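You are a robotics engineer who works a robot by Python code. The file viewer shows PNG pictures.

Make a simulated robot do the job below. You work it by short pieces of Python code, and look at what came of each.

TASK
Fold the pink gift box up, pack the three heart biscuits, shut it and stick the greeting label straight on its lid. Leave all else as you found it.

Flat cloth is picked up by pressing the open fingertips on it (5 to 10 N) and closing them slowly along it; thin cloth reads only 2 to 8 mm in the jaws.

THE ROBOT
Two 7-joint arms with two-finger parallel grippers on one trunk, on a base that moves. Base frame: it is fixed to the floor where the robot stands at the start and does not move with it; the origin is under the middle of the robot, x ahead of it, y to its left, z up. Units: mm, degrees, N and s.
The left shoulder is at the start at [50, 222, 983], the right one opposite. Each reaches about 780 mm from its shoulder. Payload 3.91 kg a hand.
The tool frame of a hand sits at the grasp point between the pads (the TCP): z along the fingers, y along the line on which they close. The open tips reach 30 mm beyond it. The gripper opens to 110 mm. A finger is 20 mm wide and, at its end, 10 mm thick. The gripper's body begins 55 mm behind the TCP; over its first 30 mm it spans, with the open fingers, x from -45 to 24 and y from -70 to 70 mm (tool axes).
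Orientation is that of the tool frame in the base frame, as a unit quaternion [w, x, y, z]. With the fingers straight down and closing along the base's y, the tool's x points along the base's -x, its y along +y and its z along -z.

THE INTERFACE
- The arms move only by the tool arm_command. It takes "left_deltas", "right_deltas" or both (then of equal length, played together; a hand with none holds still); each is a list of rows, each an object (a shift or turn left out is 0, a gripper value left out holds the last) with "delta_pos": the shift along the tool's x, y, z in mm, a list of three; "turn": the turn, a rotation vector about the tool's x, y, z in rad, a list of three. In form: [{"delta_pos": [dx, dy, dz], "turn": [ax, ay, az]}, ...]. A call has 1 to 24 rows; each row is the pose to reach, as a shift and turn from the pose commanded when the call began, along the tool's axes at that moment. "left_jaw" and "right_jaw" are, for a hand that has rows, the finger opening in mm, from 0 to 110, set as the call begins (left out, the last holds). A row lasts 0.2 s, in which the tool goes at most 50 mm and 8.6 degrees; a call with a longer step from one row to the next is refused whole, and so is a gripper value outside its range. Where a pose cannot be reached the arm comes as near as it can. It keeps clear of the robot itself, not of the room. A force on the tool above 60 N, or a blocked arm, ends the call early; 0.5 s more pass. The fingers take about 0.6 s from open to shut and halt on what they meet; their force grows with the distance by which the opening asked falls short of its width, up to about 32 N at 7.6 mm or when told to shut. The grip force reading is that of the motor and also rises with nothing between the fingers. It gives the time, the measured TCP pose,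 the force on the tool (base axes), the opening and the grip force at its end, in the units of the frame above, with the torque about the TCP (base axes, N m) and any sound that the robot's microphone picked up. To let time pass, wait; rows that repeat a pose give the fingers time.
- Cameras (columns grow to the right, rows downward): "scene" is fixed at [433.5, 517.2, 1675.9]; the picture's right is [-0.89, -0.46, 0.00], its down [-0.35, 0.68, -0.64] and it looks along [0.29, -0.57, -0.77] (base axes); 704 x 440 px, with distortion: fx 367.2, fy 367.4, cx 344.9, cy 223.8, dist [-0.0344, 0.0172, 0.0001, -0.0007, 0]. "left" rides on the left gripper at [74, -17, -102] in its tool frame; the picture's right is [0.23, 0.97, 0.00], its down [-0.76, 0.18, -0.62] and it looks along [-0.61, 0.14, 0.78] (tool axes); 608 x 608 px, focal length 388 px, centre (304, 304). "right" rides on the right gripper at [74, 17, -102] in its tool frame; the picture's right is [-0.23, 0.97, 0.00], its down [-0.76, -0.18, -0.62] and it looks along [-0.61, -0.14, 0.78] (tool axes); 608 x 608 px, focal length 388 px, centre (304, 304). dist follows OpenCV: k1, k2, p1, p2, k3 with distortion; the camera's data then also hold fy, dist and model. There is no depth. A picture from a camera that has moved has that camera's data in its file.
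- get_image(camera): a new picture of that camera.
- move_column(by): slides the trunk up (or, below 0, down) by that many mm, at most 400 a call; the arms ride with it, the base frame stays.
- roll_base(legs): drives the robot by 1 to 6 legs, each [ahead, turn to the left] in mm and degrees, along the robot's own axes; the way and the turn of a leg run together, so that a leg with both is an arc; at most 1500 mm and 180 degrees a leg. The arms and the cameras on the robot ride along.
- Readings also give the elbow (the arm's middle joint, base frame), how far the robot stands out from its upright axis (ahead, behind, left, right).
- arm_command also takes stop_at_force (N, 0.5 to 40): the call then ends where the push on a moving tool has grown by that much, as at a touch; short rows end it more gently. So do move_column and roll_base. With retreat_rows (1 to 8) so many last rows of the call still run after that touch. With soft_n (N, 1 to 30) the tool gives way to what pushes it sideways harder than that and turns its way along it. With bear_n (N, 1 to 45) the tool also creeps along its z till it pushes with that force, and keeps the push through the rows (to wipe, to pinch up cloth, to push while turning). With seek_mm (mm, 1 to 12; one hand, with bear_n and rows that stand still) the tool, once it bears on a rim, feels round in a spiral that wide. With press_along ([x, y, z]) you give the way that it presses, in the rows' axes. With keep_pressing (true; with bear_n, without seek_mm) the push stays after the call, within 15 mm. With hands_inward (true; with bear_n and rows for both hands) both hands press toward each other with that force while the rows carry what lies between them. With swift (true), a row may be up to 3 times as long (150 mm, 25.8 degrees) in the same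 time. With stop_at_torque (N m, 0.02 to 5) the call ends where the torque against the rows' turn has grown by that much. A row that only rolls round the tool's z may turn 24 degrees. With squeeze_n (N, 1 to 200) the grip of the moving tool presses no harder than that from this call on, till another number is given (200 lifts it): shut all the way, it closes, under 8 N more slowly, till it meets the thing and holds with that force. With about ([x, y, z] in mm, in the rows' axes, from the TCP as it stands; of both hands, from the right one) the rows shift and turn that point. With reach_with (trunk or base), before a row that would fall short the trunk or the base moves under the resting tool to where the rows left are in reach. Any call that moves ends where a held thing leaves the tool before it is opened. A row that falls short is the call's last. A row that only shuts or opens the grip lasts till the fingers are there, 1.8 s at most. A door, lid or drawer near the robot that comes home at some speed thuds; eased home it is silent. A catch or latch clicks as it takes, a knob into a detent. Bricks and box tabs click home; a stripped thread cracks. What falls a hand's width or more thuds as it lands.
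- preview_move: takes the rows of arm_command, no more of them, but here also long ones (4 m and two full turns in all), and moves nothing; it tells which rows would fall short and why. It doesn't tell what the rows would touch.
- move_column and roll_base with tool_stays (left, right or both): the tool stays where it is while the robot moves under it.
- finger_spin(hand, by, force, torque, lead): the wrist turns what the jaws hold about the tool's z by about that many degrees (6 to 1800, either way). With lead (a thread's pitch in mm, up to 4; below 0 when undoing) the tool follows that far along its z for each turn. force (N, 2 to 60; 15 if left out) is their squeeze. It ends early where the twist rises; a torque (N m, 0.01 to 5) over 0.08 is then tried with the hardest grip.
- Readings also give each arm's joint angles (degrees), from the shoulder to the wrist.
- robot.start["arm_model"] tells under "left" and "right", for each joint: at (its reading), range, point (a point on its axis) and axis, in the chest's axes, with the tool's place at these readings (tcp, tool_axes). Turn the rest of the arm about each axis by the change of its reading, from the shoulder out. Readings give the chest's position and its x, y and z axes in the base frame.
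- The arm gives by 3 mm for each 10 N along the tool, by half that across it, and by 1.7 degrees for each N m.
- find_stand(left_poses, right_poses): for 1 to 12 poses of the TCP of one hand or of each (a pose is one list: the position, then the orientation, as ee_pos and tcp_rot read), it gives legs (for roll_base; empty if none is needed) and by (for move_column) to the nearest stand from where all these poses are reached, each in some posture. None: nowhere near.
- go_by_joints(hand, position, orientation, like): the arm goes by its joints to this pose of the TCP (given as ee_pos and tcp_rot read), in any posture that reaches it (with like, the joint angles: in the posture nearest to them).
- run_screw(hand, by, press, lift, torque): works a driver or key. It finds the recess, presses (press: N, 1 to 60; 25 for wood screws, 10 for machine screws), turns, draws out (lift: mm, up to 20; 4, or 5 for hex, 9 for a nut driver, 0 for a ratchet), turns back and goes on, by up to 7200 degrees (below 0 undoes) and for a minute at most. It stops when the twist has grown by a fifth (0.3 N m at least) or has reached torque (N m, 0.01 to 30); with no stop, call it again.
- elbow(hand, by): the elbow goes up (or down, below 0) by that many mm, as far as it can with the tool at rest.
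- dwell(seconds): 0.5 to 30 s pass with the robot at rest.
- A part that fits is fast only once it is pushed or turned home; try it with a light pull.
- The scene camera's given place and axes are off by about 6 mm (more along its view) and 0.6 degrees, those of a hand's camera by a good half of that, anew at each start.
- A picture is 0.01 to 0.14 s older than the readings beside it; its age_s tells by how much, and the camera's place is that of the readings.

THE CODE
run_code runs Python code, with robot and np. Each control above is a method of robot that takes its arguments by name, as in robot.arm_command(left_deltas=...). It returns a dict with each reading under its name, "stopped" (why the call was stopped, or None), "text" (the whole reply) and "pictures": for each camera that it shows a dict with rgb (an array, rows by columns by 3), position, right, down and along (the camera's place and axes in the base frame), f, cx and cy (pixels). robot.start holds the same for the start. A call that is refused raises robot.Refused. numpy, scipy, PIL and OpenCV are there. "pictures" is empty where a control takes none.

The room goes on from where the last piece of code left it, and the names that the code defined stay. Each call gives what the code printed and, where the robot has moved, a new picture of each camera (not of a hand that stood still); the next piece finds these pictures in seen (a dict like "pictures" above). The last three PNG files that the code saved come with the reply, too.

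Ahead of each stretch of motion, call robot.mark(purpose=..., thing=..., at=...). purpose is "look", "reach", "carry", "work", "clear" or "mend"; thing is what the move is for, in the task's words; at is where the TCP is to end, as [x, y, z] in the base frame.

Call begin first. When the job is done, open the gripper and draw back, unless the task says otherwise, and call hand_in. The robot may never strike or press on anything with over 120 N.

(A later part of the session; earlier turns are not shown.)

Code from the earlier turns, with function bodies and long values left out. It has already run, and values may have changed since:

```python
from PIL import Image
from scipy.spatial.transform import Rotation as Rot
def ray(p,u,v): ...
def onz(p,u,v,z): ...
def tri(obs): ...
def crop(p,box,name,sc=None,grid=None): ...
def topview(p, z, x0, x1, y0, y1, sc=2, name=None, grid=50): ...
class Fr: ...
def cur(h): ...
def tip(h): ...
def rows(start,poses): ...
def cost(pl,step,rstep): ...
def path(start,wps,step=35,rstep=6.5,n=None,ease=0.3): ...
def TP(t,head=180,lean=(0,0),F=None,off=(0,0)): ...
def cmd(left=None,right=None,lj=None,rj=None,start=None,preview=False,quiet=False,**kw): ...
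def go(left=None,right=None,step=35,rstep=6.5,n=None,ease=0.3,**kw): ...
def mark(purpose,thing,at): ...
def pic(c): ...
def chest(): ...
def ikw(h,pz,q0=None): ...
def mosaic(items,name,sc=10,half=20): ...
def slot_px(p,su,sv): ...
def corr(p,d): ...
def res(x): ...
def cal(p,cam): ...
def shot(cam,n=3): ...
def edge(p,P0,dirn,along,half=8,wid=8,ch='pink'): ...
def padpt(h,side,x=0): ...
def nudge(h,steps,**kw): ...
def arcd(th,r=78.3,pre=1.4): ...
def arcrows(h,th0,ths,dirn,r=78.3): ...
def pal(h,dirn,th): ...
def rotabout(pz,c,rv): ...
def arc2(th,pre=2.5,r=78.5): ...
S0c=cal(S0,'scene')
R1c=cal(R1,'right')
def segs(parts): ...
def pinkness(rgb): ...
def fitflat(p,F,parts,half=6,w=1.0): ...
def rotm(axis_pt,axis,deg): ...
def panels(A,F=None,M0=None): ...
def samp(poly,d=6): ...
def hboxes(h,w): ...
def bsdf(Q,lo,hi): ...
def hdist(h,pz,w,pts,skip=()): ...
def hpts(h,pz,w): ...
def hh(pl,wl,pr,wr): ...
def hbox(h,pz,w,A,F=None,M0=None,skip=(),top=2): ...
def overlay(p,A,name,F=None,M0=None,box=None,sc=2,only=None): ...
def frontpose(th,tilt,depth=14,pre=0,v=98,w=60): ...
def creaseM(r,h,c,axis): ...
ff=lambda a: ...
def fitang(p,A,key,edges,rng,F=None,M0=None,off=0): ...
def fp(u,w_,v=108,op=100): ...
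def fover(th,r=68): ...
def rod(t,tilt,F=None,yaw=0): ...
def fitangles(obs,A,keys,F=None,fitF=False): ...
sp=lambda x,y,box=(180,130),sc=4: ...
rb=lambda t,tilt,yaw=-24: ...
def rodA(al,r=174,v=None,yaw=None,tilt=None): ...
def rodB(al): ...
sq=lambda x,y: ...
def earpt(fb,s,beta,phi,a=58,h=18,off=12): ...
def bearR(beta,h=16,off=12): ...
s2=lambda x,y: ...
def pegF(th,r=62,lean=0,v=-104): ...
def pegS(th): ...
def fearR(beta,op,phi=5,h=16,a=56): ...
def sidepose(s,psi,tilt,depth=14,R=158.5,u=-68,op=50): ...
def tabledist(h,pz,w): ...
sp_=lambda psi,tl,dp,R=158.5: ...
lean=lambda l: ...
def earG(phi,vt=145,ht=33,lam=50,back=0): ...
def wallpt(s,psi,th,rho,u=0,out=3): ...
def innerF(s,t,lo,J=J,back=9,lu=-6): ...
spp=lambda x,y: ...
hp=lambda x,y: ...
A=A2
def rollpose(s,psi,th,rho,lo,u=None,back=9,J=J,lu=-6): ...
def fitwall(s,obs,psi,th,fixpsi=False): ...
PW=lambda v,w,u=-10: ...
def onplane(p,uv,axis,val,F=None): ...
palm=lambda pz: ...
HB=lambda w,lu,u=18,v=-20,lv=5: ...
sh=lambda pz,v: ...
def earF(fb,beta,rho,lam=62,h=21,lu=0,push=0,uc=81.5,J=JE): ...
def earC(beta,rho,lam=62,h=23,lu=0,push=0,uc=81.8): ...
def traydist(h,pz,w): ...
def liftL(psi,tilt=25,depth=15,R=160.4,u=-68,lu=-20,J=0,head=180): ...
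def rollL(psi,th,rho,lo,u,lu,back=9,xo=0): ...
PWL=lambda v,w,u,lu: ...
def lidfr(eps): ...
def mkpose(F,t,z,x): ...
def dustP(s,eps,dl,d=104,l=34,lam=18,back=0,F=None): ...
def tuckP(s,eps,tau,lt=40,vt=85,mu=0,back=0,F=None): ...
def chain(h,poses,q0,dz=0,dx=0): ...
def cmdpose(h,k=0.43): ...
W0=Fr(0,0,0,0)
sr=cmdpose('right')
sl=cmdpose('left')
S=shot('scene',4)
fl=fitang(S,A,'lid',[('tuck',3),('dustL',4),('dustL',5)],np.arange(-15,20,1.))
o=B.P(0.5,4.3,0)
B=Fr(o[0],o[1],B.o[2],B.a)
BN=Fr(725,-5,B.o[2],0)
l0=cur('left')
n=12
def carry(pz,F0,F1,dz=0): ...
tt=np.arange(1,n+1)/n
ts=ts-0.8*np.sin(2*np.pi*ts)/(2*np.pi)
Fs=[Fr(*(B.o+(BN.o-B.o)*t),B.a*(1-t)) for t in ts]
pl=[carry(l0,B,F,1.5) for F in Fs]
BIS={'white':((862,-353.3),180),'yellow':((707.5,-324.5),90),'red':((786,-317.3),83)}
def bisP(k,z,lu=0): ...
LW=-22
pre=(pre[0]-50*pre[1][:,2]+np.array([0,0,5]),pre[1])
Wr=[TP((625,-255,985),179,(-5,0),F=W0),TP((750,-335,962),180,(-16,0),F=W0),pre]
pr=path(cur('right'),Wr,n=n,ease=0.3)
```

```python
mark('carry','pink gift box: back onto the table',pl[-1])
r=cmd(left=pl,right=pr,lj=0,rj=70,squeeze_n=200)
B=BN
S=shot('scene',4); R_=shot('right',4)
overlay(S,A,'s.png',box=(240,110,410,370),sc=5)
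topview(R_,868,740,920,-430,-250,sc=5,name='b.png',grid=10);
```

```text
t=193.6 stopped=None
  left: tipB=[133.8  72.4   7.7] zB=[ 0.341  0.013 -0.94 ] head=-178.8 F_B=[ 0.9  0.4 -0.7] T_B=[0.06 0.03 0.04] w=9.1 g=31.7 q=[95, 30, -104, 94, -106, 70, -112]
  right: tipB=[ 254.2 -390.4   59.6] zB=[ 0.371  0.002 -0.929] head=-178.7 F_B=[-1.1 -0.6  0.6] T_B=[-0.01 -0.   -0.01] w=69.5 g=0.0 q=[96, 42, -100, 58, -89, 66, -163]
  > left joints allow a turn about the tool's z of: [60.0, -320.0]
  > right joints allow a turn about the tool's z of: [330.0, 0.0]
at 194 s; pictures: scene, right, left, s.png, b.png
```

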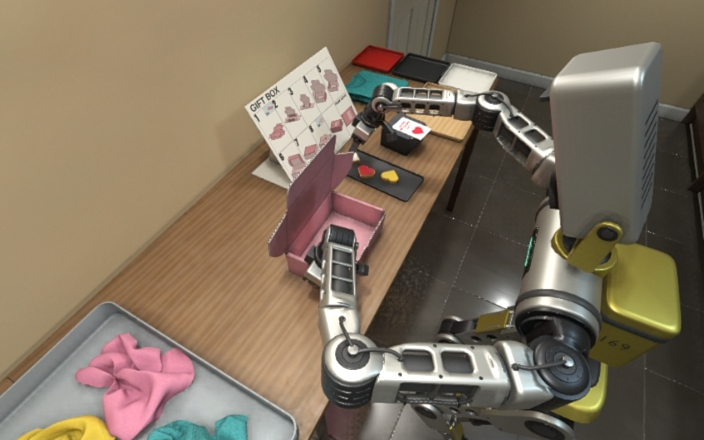

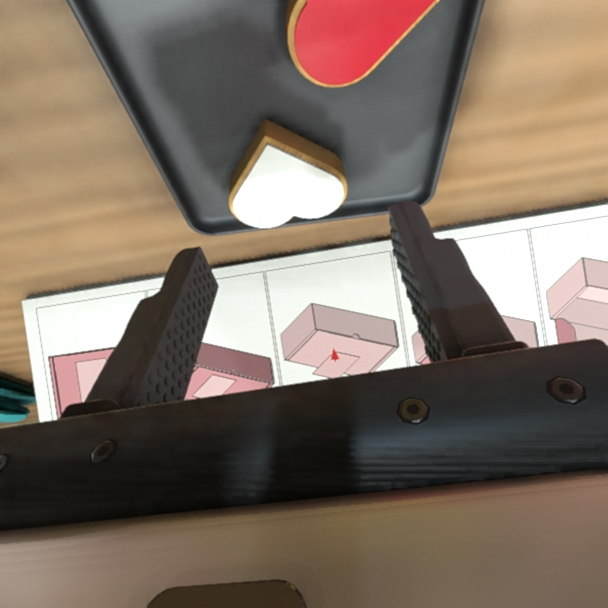

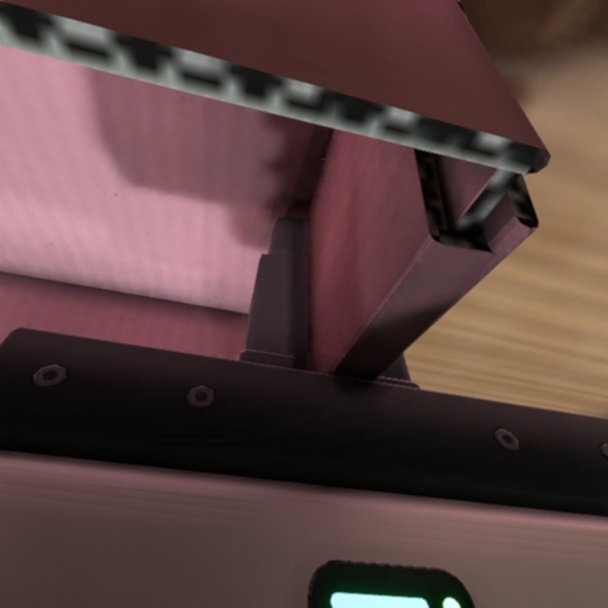

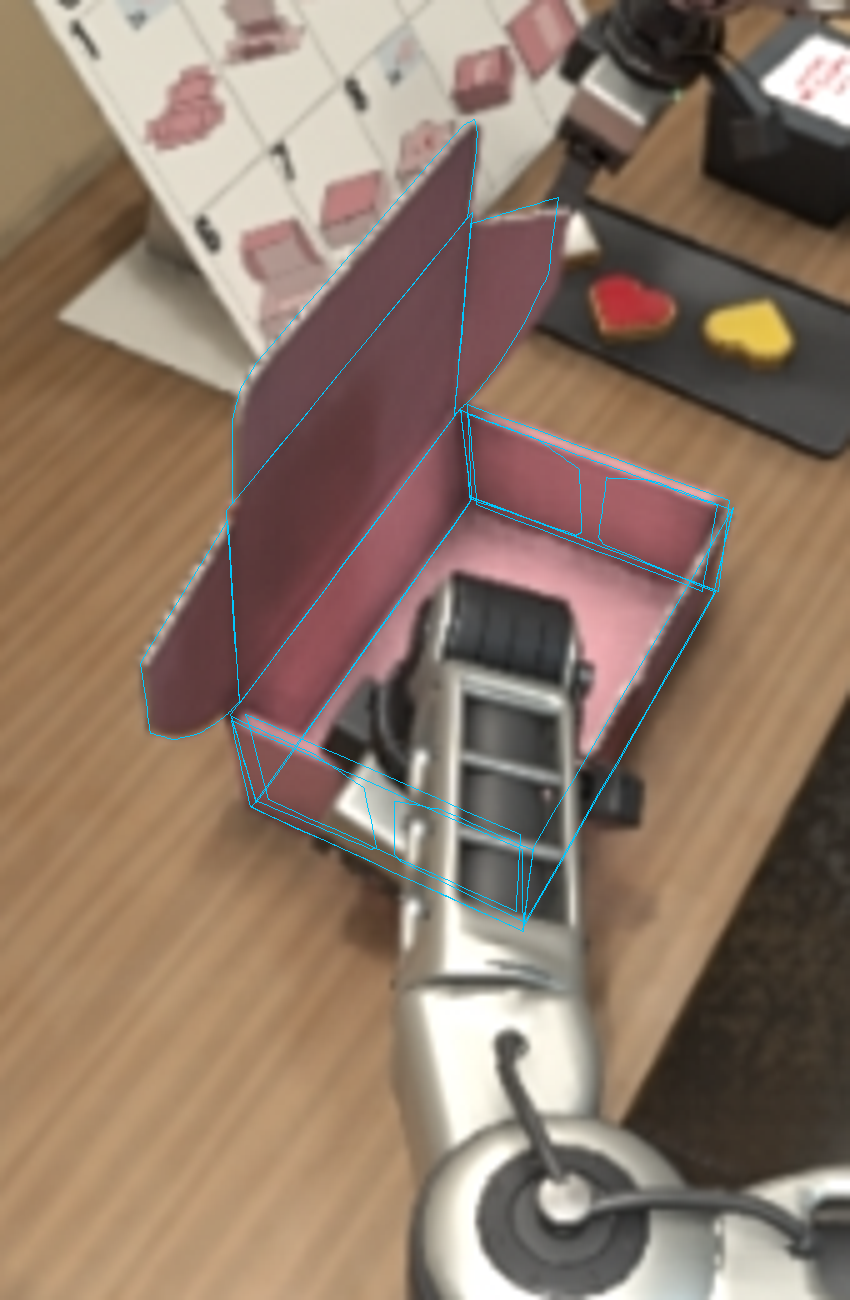

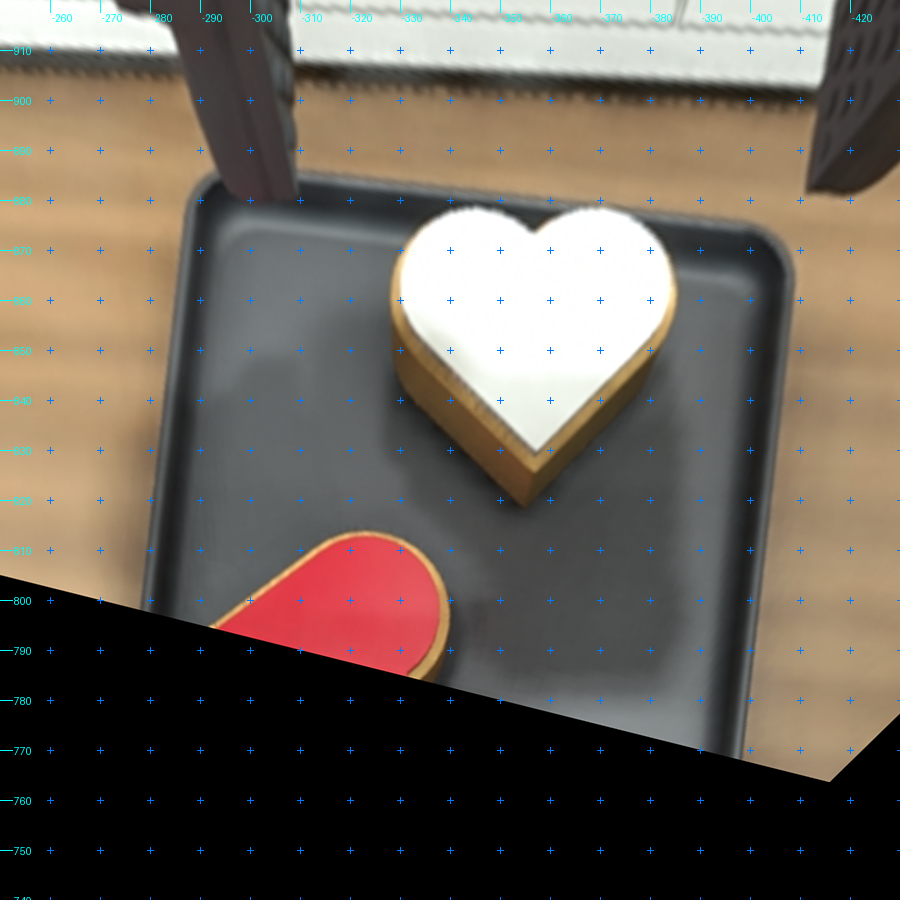

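```python
Rw=R_
crop(Rw,(215,105,365,240),'a.png',7,grid=10); crop(R1c,(255,185,335,255),'b.png',12,grid=10); crop(S0c,(335,145,410,190),'c.png',14,grid=10); print(Rw['position'])
```

```text
[ 728.53835652 -330.9696884  1003.70071415]
at 194 s; pictures: a.png, b.png, c.png
```

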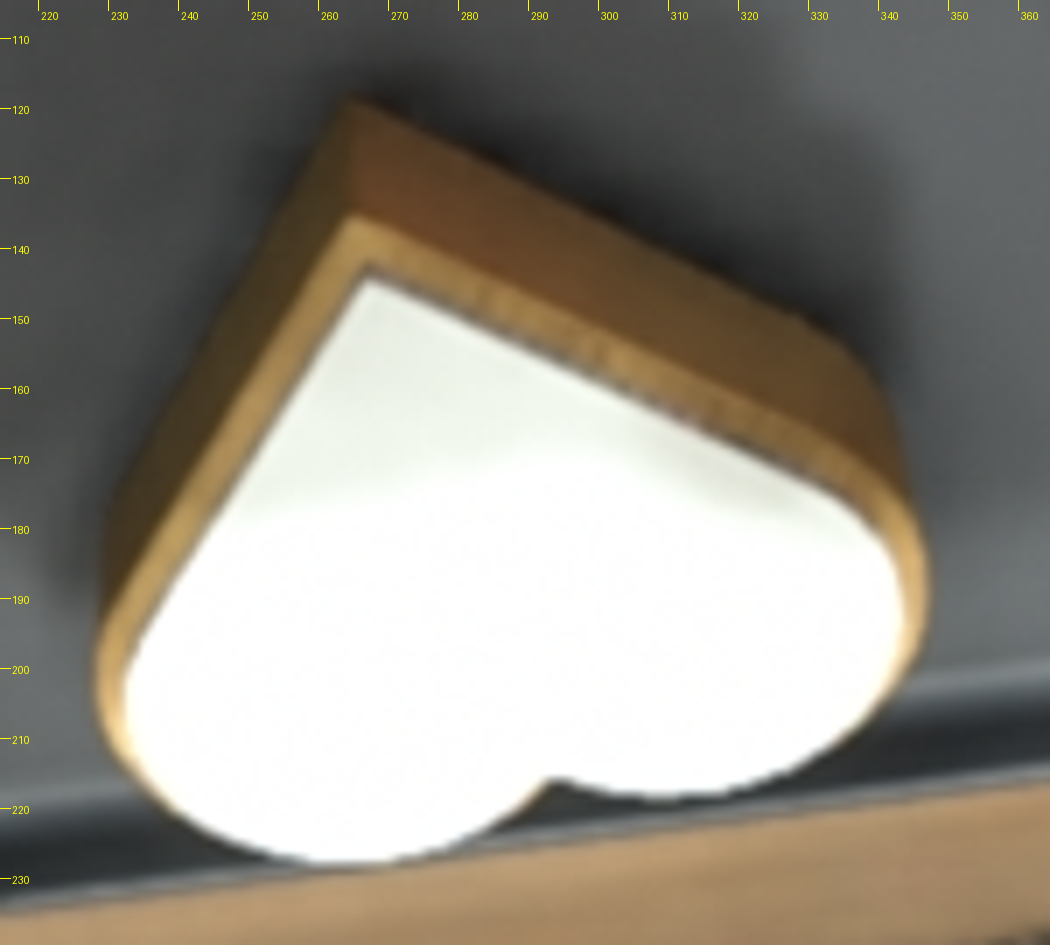

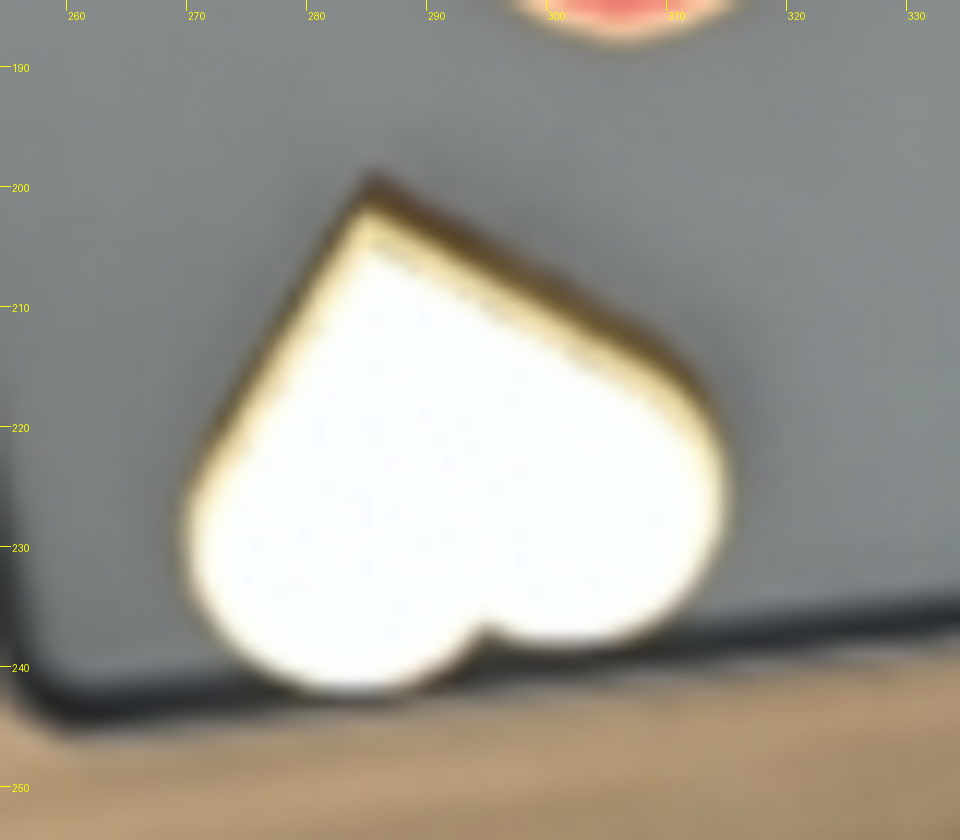

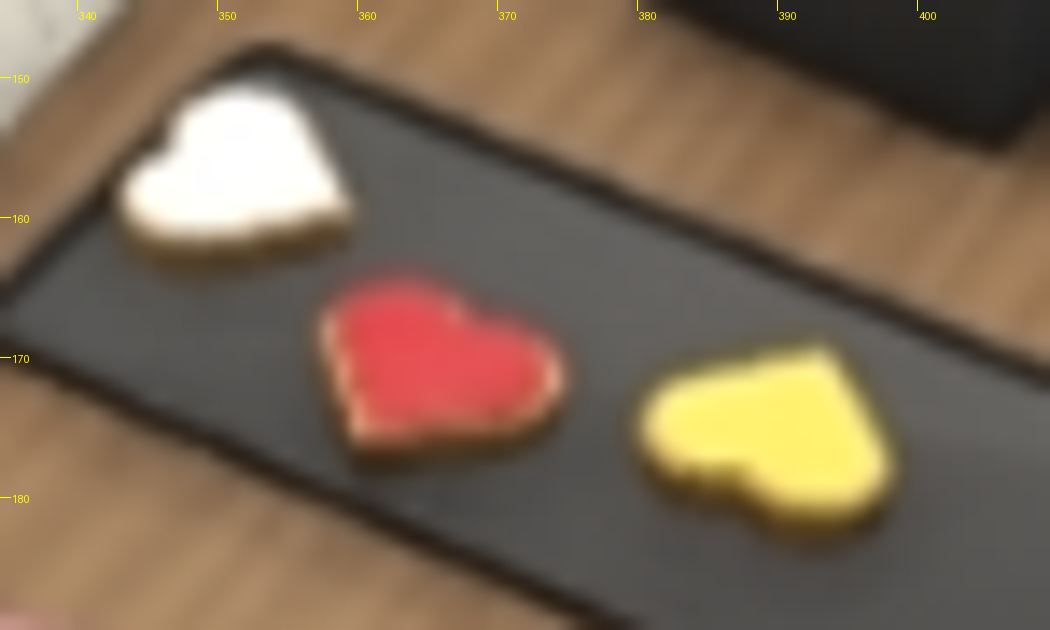

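```python
print('top',tri([(Rw,264.7,134.7),(R1c,285,201.2),(S0c,360,160)]),tri([(Rw,264.7,134.7),(R1c,285,201.2)]))
print('bottom',tri([(Rw,264.5,117.5),(R1c,285.8,198.3),(S0c,359.8,162.5)]),tri([(Rw,264.5,117.5),(R1c,285.8,198.3)]))
for z in (863,865,867):
    t=onz(Rw,264.7,134.7,z); d=ray(Rw,264.5,117.5); o=Rw['position']; zb=o[2]+d[2]*(t[0]-o[0])/d[0]
    a=onz(Rw,228,201,z); b=onz(Rw,347.5,189,z); print(z,'tip',t.round(1),'bottom z',round(zb,1),'lobes',a.round(1),b.round(1),np.linalg.norm(a-b).round(1), 'far view width',np.linalg.norm(onz(R1c,269.6,229,z)-onz(R1c,315.3,225,z)).round(1))
print(tip('right'))
```

```text
top (array([ 827.44270573, -355.65418806,  863.2657878 ]), [2.1730447098567525, 1.7723758265578968, 0.566728364556333]) (array([ 824.44907419, -354.79565989,  869.15610613]), [1.820183082269784, 1.8201830822696932])
bottom (array([ 828.03826199, -355.49651785,  852.03909451]), [2.0006669271727926, 1.8816335136620477, 0.5939111984924117]) (array([ 827.36555214, -355.25049341,  853.94854608]), [1.9092336465868693, 1.9092336465870046])
863 tip [ 828.7 -357.8  863. ] bottom z 851.8 lobes [ 859.3 -386.   863. ] [ 868.4 -328.   863. ] 58.7 far view width 59.3
865 tip [ 827.3 -357.4  865. ] bottom z 853.9 lobes [ 857.4 -385.2  865. ] [ 866.4 -328.   865. ] 57.9 far view width 59.0
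867 tip [ 825.9 -357.   867. ] bottom z 856.1 lobes [ 855.5 -384.4  867. ] [ 864.4 -328.1  867. ] 57.0 far view width 58.8
[ 844.13527869 -348.87675046  911.34368424]
at 194 s; pictures: none, as the robot has not moved
```

```python
BIS['white']=((866,-357),180)
g=bisP('white',858.8,LW); l0=cur('left')
Wl=[(l0[0]+np.array([-8,0,45]),l0[1]),TP((0,124,105),188,(-14,3)),TP((25,200,175),232,(-6,8)),TP((55,245,215),265,(-5,10))]
pl=path(l0,Wl,n=15,ease=0.25)
pr=path(cur('right'),[g],n=5,ease=0.5); pr+= [pr[-1]]*(len(pl)-len(pr))
q=None
for a in pl:
    q,e1,_=ikw('left',a,q); print(B.inv(a[0]+30*a[1][:,2]).round(0),hbox('left',a,40,A,top=3),q.round(),round(e1,1))
print(rows(cur('left'),pl)[4])
```

```text
[  2. 121.  34.] inL/f-:15.4 sideL/F+:17.6 feL/f-:18.6 [  95.   32. -100.   96. -105.   75. -113.] 0.0
[  0. 121.  62.] inL/f-:15.2 sideL/f+:17.6 beL/f-:18.5 [  99.   32.  -99.   96. -100.   77. -113.] 0.0
[ -0. 123.  92.] inL/f-:19.7 sideL/f+:20.7 feL/f+:30.2 [ 102.   32.  -97.   93.  -93.   79. -113.] 0.0
[  1. 126. 112.] tuck/blk:27.4 lid/blk:29.0 dustL/blk:32.8 [ 104.   32.  -97.   89.  -87.   81. -112.] 0.0
[  3. 134. 127.] lid/body:19.9 tuck/body:20.0 dustL/body:26.7 [ 106.   32.  -98.   87.  -84.   82. -108.] 0.0
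[  7. 147. 140.] tuck/body:6.1 lid/body:11.5 dustL/body:17.8 [ 108.   33.  -98.   84.  -81.   84. -104.] 0.0
[ 11. 163. 151.] tuck/body:19.9 lid/body:24.3 dustL/body:29.6 [ 110.   34.  -99.   80.  -77.   85. -101.] 0.0
[ 17. 179. 161.] dustL/F-:27.5 tuck/body:30.3 lid/body:38.5 [ 111.   35. -100.   77.  -75.   86.  -98.] 0.0
[ 22. 194. 170.] dustL/F-:19.1 tuck/body:36.8 lid/body:49.7 [ 112.   35. -101.   73.  -72.   87.  -94.] 0.0
[ 28. 206. 180.] dustL/f-:20.8 tuck/body:52.5 lid/body:66.1 [ 113.   34. -102.   69.  -70.   89.  -90.] 0.0
[ 34. 216. 189.] dustL/f-:19.9 tuck/cam:61.4 lid/f-:82.7 [ 114.   34. -103.   65.  -68.   90.  -86.] 0.0
[ 39. 225. 197.] dustL/f-:24.8 tuck/cam:58.3 lid/f-:92.8 [ 114.   33. -104.   61.  -67.   91.  -83.] 0.0
[ 45. 232. 204.] dustL/f-:34.8 tuck/cam:62.7 lid/f-:102.7 [ 115.   32. -104.   57.  -66.   92.  -80.] 0.0
[ 50. 239. 210.] dustL/f-:45.7 tuck/cam:71.9 lid/f-:112.1 [ 115.   31. -105.   54.  -65.   93.  -77.] 0.0
[ 55. 245. 215.] dustL/f-:55.4 tuck/cam:82.7 lid/f-:121.1 [ 115.   30. -106.   50.  -64.   94.  -75.] 0.0
{'delta_pos': [-39.97530451716309, 15.677257186815762, -113.78070211657113], 'turn': [0.04504336991074447, 0.14839461811699706, -0.31799806167357103]}
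at 194 s; pictures: none, as the robot has not moved
```

```python
Wl=[(l0[0]+np.array([-9,0,45]),l0[1]),TP((-8,130,106),185,(-15,3)),TP((10,212,165),226,(-8,9)),TP((52,248,212),262,(-6,10))]
pl=path(l0,Wl,n=14,ease=0.1)
print([hbox('left',a,40,A,top=1) for a in pl])
pr=path(cur('right'),[g],n=5,ease=0.6)
mark('reach','white heart biscuit',g)
r=cmd(left=pl[:5],right=pr,lj=40)
print(tip('right').round(1))
R_=shot('right',2); Image.fromarray(R_['rgb'].astype(np.uint8)).resize((912,912)).save('a.png')
topview(R_,863.5,800,920,-420,-290,sc=6,name='b.png',grid=10);
```

```text
['inL/f-:15.4', 'inL/f-:13.4', 'inL/f-:29.1', 'lid/body:38.8', 'tuck/body:27.0', 'dustL/body:32.5', 'dustL/body:43.2', 'dustL/F-:38.8', 'dustL/F-:37.8', 'dustL/f-:39.4', 'dustL/f-:37.3', 'dustL/f-:40.0', 'dustL/f-:47.0', 'dustL/f-:56.3']
t=195.1 stopped=None
  left: tipB=[ -4.2 155.2 135.6] zB=[ 0.214 -0.082 -0.973] head=-159.6 F_B=[ 0.8 -0.3 -0.4] T_B=[-0.01  0.01 -0.01] w=40.0 g=0.1 q=[106, 38, -96, 91, -85, 82, -107]
  right: tipB=[ 138.7 -354.9    6.3] zB=[ 0.377 -0.002 -0.926] head=-179.9 F_B=[-0.6  0.1  0. ] T_B=[-0.03 -0.02 -0.02] w=69.5 g=0.0 q=[88, 36, -98, 46, -88, 60, -170]
  > left joints allow a turn about the tool's z of: [60.0, -280.0]
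  > right joints allow a turn about the tool's z of: [340.0, 0.0]
[ 863.7 -359.9  858. ]
at 195 s; pictures: scene, right, left, a.png, b.png
```

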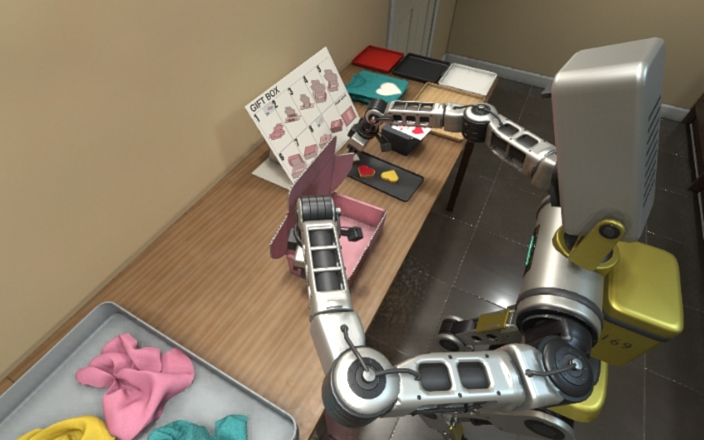

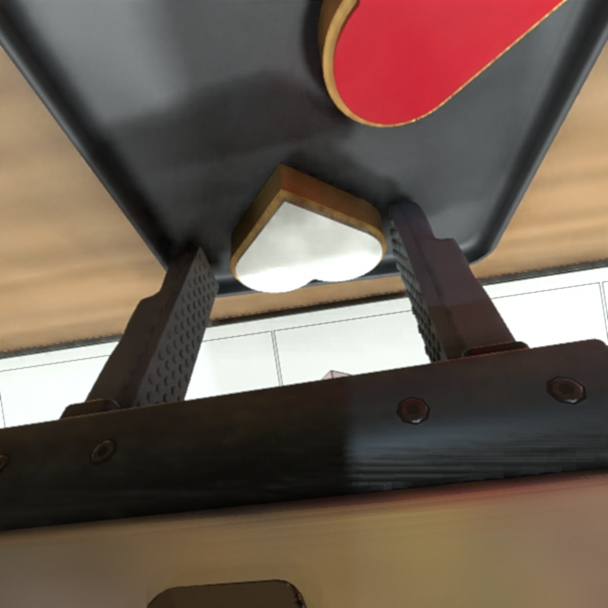

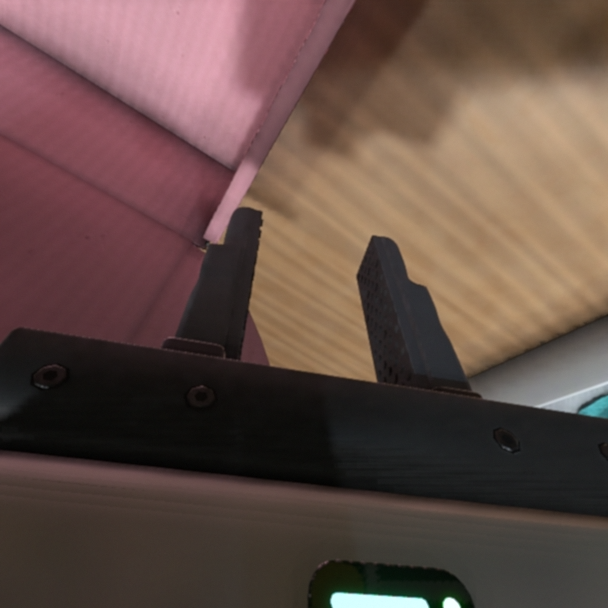

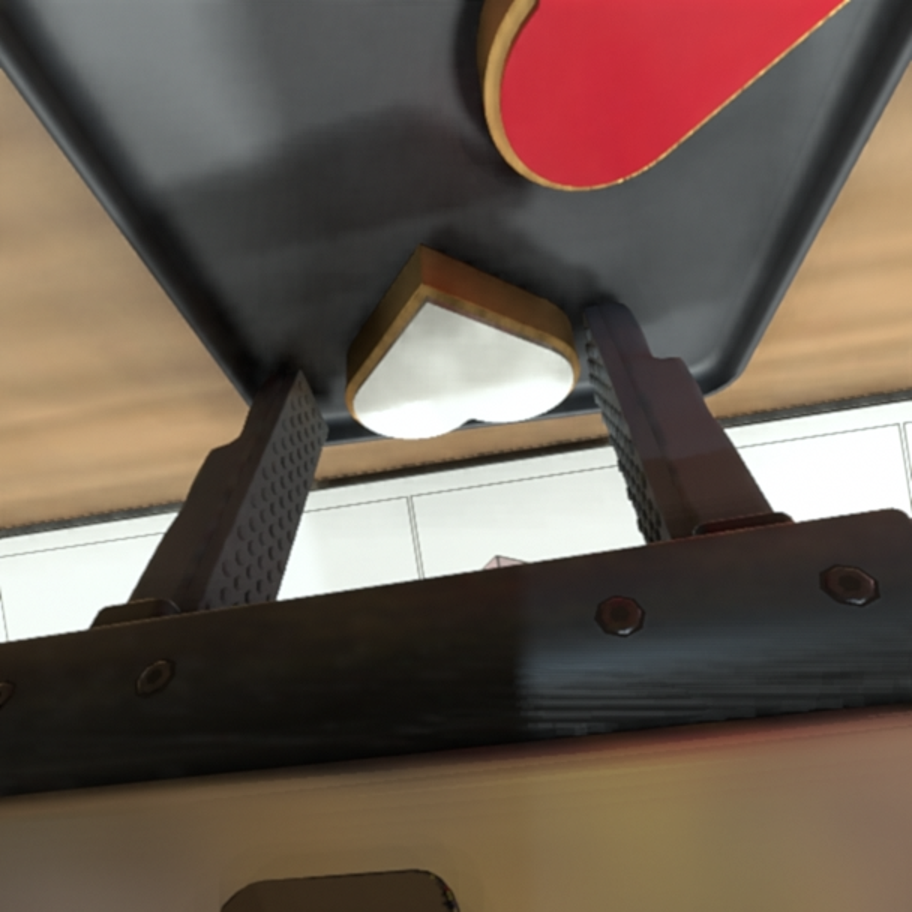

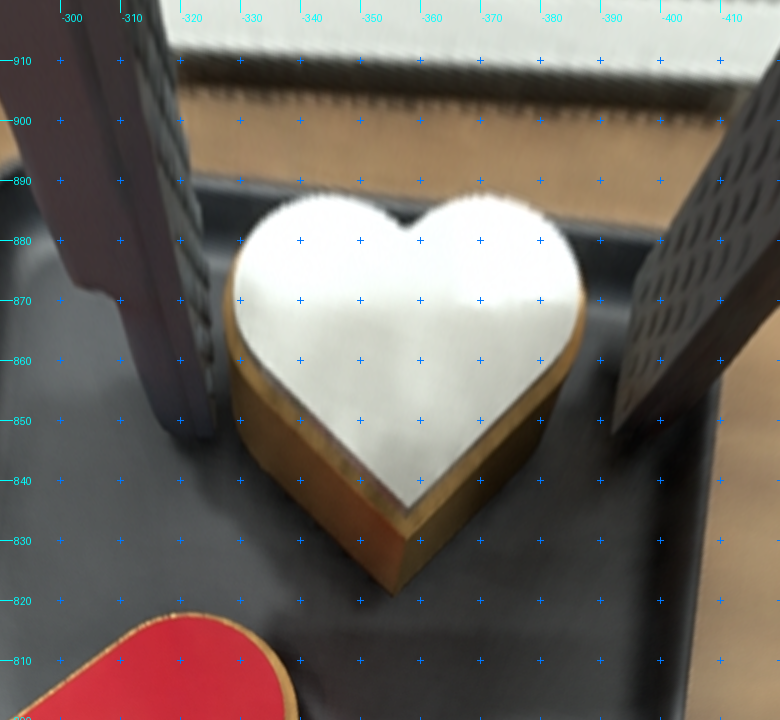

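```python
c0=cur('right'); g2=(c0[0]+np.array([3.0,2.2,0]),c0[1])
r=cmd(left=pl[5:],right=[g2]*len(pl[5:]),rj=0,squeeze_n=8)
print(tip('right').round(1))
S=shot('scene',4); L=shot('left',3)
overlay(S,A,'s.png',box=(240,110,410,370),sc=5); overlay(L,A,'l.png',sc=2)
```

```text
t=197.4 stopped=None
  left: tipB=[ 50.3 247.9 212.2] zB=[ 0.097 -0.172 -0.98 ] head=-98.6 F_B=[ 0.8 -0.4  0.8] T_B=[ 0.04  0.   -0.03] w=40.0 g=0.1 q=[110, 33, -94, 54, -74, 97, -75]
  right: tipB=[ 142.3 -352.2    6.6] zB=[ 0.377  0.002 -0.926] head=180.0 F_B=[ 1.1  0.2 -0.6] T_B=[ 0.03 -0.01  0.02] w=56.9 g=6.8 q=[88, 35, -98, 43, -88, 60, -171]
  > left joints allow a turn about the tool's z of: [90.0, -250.0]
  > right joints allow a turn about the tool's z of: [340.0, 0.0]
[ 867.3 -357.2  858.3]
at 197 s; pictures: scene, right, left, s.png, l.png
```

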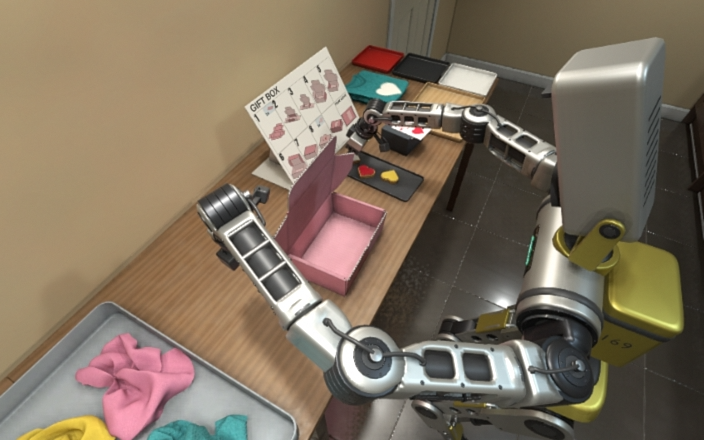

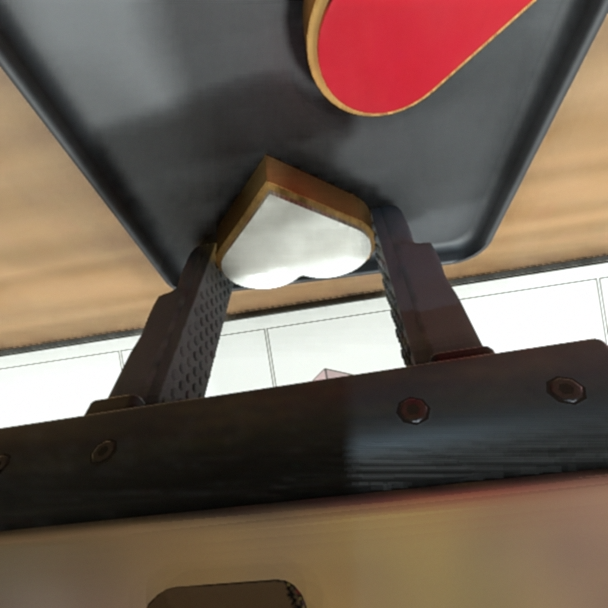

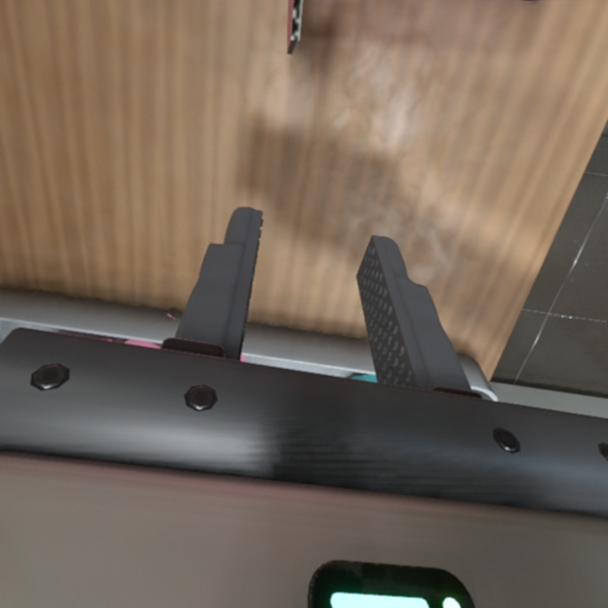

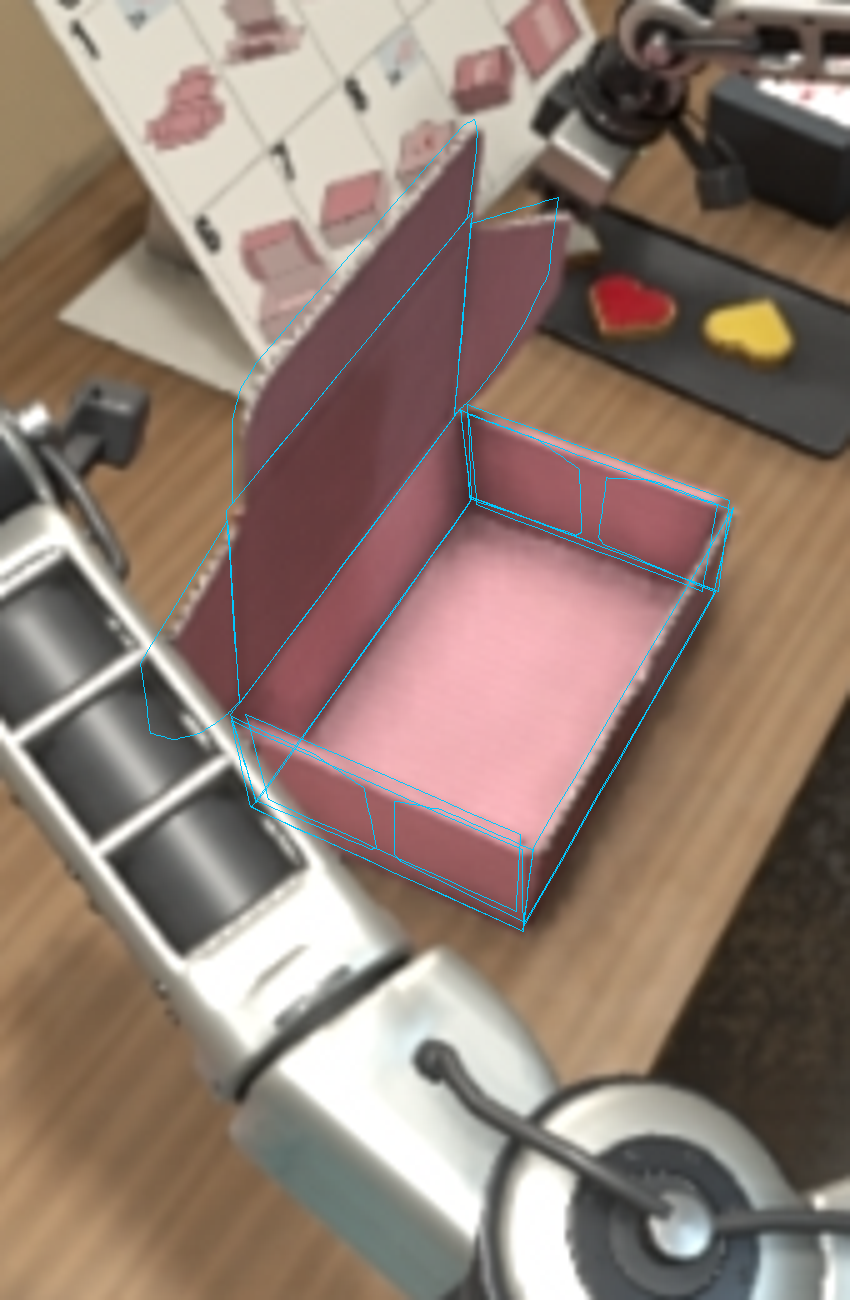

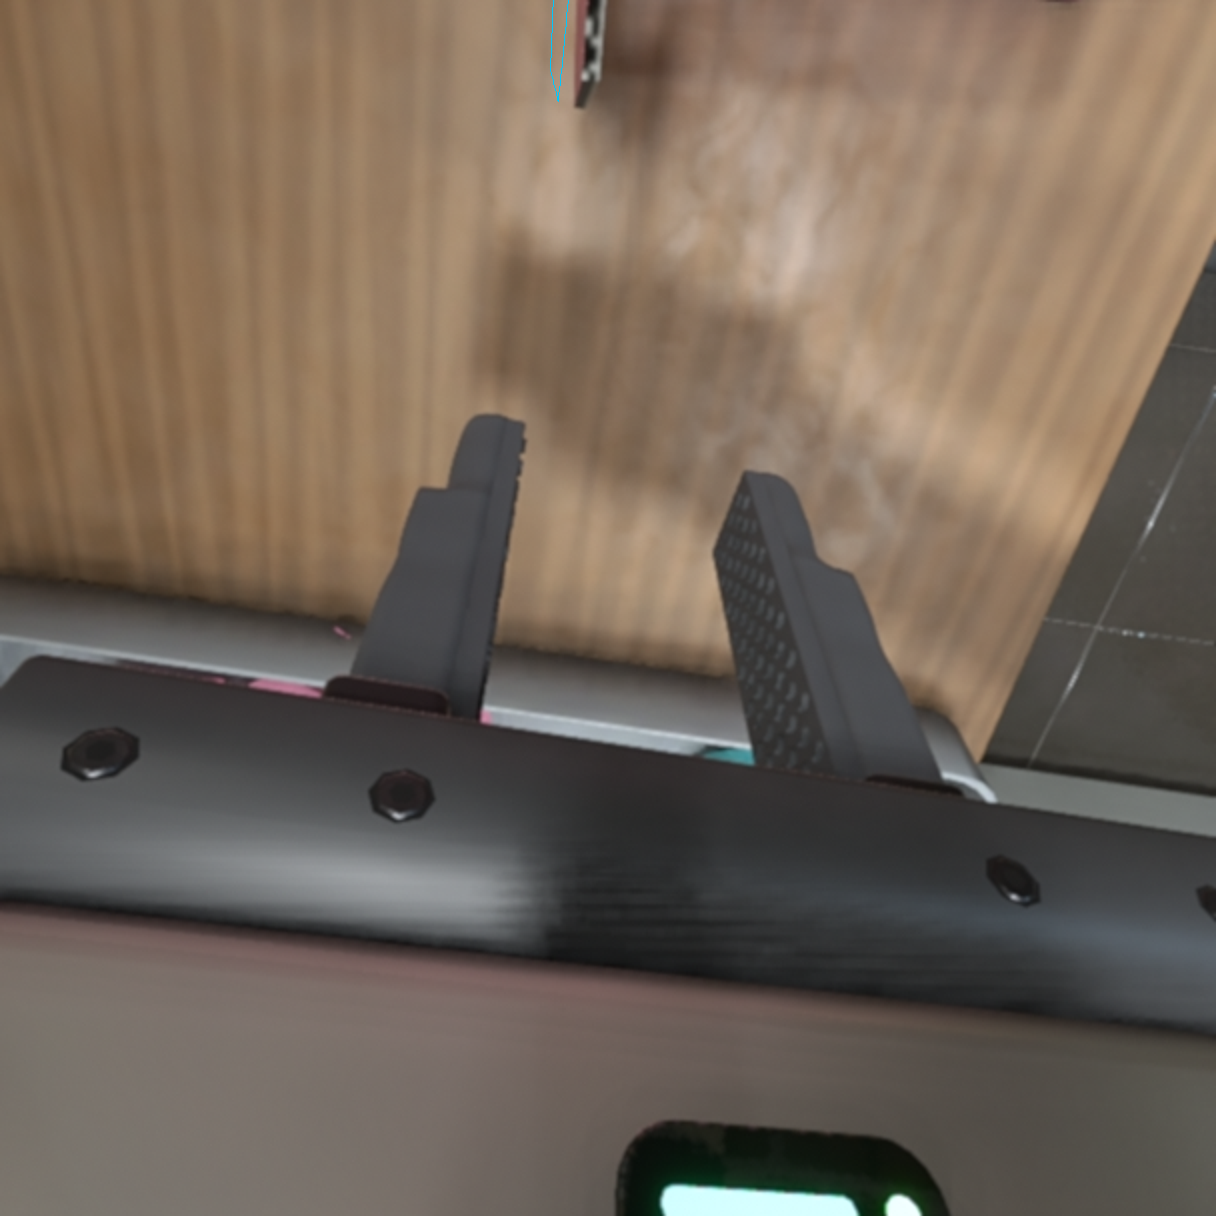

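```python
A.update(lid=11,dustR=28)
c0=cur('right'); R0=c0[1]; t0=tip('right')
def at(R,t): return (np.array(t,float)-30*R[:,2],R)
Wr=[at(R0,t0+[-3,0,25]),at(R0,(810,-315,930)),at(R0,B.P(12,-190,108)),at(R0,B.P(8,-85,112)),at(R0,B.P(11,-10,80)),at(R0,B.P(14,0,35)),at(R0,B.P(14,0,10))]
pr=path(c0,Wr,n=17,ease=0.6)
q=None
for b in pr:
    q,e1,_=ikw('right',b,q); print(B.inv(b[0]+30*b[1][:,2]).round(0),hbox('right',b,57,A,top=3),hh(cur('left'),40,b,57)[0],q.round(),round(e1,1))
cmd(right=pr,preview=True);
```

```text
[ 141. -352.   20.] dustR/body:111.7 sideR/body:159.4 back/body:162.9 481.5 [  87.   36.  -94.   44.  -91.   63. -170.] 0.0
[ 139. -352.   33.] dustR/body:111.6 sideR/body:160.8 back/body:164.3 479.6 [  89.   37.  -94.   46.  -91.   64. -169.] 0.0
[ 131. -348.   47.] dustR/body:106.2 sideR/body:159.2 back/body:162.9 472.2 [  91.   39.  -95.   52.  -92.   65. -166.] 0.0
[ 113. -335.   62.] dustR/body:91.7 sideR/body:151.1 lid/body:152.3 453.0 [  94.   43.  -96.   62.  -93.   67. -160.] 0.0
[  88. -313.   77.] dustR/body:70.3 lid/body:131.0 tuck/body:135.8 427.0 [  96.   46.  -97.   73.  -95.   69. -152.] 0.0
[  64. -287.   88.] dustR/body:44.3 lid/body:105.0 tuck/body:109.8 398.6 [  98.   48.  -97.   82.  -97.   72. -145.] 0.0
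[  37. -252.   99.] dustR/body:8.6 lid/body:72.3 tuck/body:79.0 363.1 [ 100.   49.  -96.   91.  -99.   75. -136.] 0.0
[  16. -209.  106.] dustR/body:10.8 lid/body:48.5 sideR/f+:53.0 322.4 [ 101.   46.  -96.   97.  -99.   77. -127.] 0.0
[  10. -164.  110.] dustR/body:17.1 sideR/f+:27.5 inR/f+:28.8 278.8 [ 103.   40.  -97.   98.  -99.   78. -121.] 0.0
[   8. -116.  112.] dustR/body:19.7 tuck/blk:33.2 sideR/f-:36.2 233.4 [ 104.   32.  -98.   96.  -98.   78. -115.] 0.0
[  8. -73. 111.] dustR/body:27.8 inR/f-:29.2 sideR/f-:31.1 194.0 [ 104.   25.  -99.   92.  -98.   78. -112.] 0.0
[  9. -32.  98.] tuck/blk:34.6 lid/blk:35.0 dustR/body:46.8 165.2 [ 103.   18. -100.   88.  -99.   77. -108.] 0.0
[ 11. -10.  80.] lid/blk:35.6 tuck/blk:37.9 dustR/body:58.1 153.6 [ 101.   14. -100.   85. -100.   76. -107.] 0.0
[13. -3. 58.] lid/blk:36.8 tuck/blk:44.4 base/f-:54.2 150.0 [  98.   12. -100.   83. -103.   75. -106.] 0.0
[14. -0. 37.] base/f-:33.4 lid/blk:38.7 front/cam:43.3 152.6 [  95.   12. -101.   82. -105.   74. -106.] 0.0
[14.  0. 22.] base/f-:18.7 front/cam:29.6 lid/blk:40.7 157.9 [  93.   12. -101.   82. -107.   73. -105.] 0.0
[14.  0. 10.] base/f-:6.4 front/cam:18.1 lid/blk:42.4 163.4 [  92.   11. -101.   82. -109.   72. -105.] 0.0
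every row is in reach
at 197 s; pictures: scene
```

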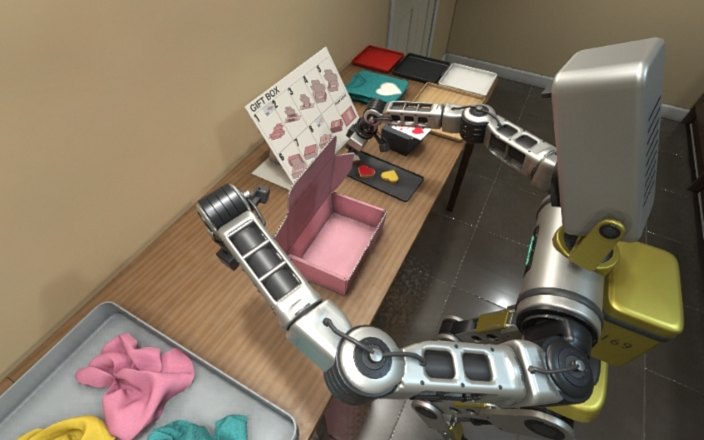

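```python
Wr=[at(R0,t0+[-3,0,25]),at(R0,(790,-318,930)),at(R0,B.P(-3,-205,106)),at(R0,B.P(0,-85,112)),at(R0,B.P(9,-10,80)),at(R0,B.P(14,0,35)),at(R0,B.P(14,0,11))]
pr=path(c0,Wr,n=16,ease=0.55)+[at(R0,B.P(14,0,7.5))]
print([hbox('right',b,57,A,top=1) for b in pr])
mark('carry','white heart biscuit',pr[-1])
r=cmd(right=pr)
R_=shot('right',2); overlay(R_,A,'a.png',sc=2)
```

```text
['dustR/body:111.7', 'dustR/body:110.9', 'dustR/body:103.8', 'dustR/body:90.0', 'dustR/body:69.9', 'dustR/body:40.9', 'dustR/body:17.7', 'dustR/body:28.3', 'inR/f+:28.0', 'dustR/body:28.4', 'inR/f-:35.4', 'lid/blk:38.2', 'lid/blk:37.4', 'lid/blk:38.0', 'base/f-:22.5', 'base/f-:7.3', 'base/f-:4.0']
Traceback (most recent call last):
  File "code136", line 5, in <module>
    r=cmd(right=pr)
  File "code7", line 44, in cmd
    r=upd(robot.arm_command(**a,**kw))
          ~~~~~~~~~~~~~~~~~^^^^^^^^^^
Refused: row 7 steps farther than a row can; nothing moved
at 197 s; pictures: scene
```

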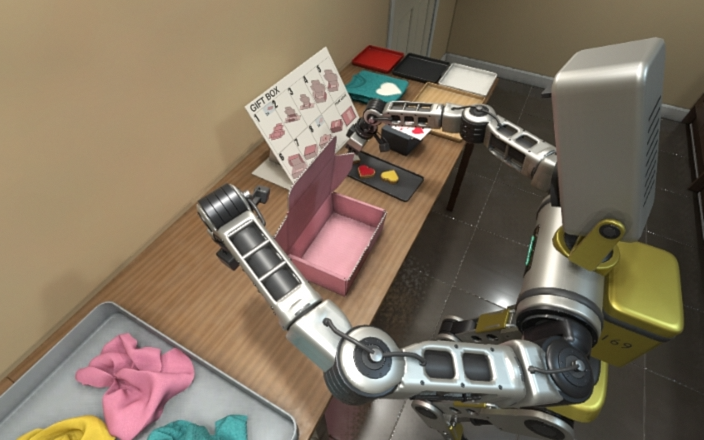

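```python
def fit_rows(start,W,ease=0.5,n0=3,maxs=46,maxr=8.0):
    for n in range(n0,60):
        p=path(start,W,n=n,ease=ease); pp=[start]+p
        if max(np.linalg.norm(a[0]-b[0]) for a,b in zip(pp,pp[1:]))<=maxs and max(np.degrees(Rot.from_matrix(a[1].T@b[1]).magnitude()) for a,b in zip(pp,pp[1:]))<=maxr: return p
pr=fit_rows(c0,Wr,0.5)+[at(R0,B.P(14,0,7.5))]; print(len(pr))
r=cmd(right=pr)
R_=shot('right',2); overlay(R_,A,'a.png',sc=2)
```

```text
19
t=201.4 stopped=None
  left: tipB=[ 50.2 248.1 211.7] zB=[ 0.098 -0.171 -0.98 ] head=-98.7 F_B=[-0.6 -0.1  0.5] T_B=[0.04 0.01 0.01] w=40.0 g=0.0 q=[110, 33, -95, 55, -73, 96, -75]
  right: tipB=[12.4 -1.4  9.7] zB=[ 0.375  0.002 -0.927] head=180.0 F_B=[-0.1 -0.3  0.1] T_B=[ 0.01 -0.01 -0.01] w=56.9 g=6.9 q=[93, 12, -104, 83, -107, 71, -104]
  > right joints allow a turn about the tool's z of: [310.0, -70.0]
at 201 s; pictures: scene, right, a.png
```

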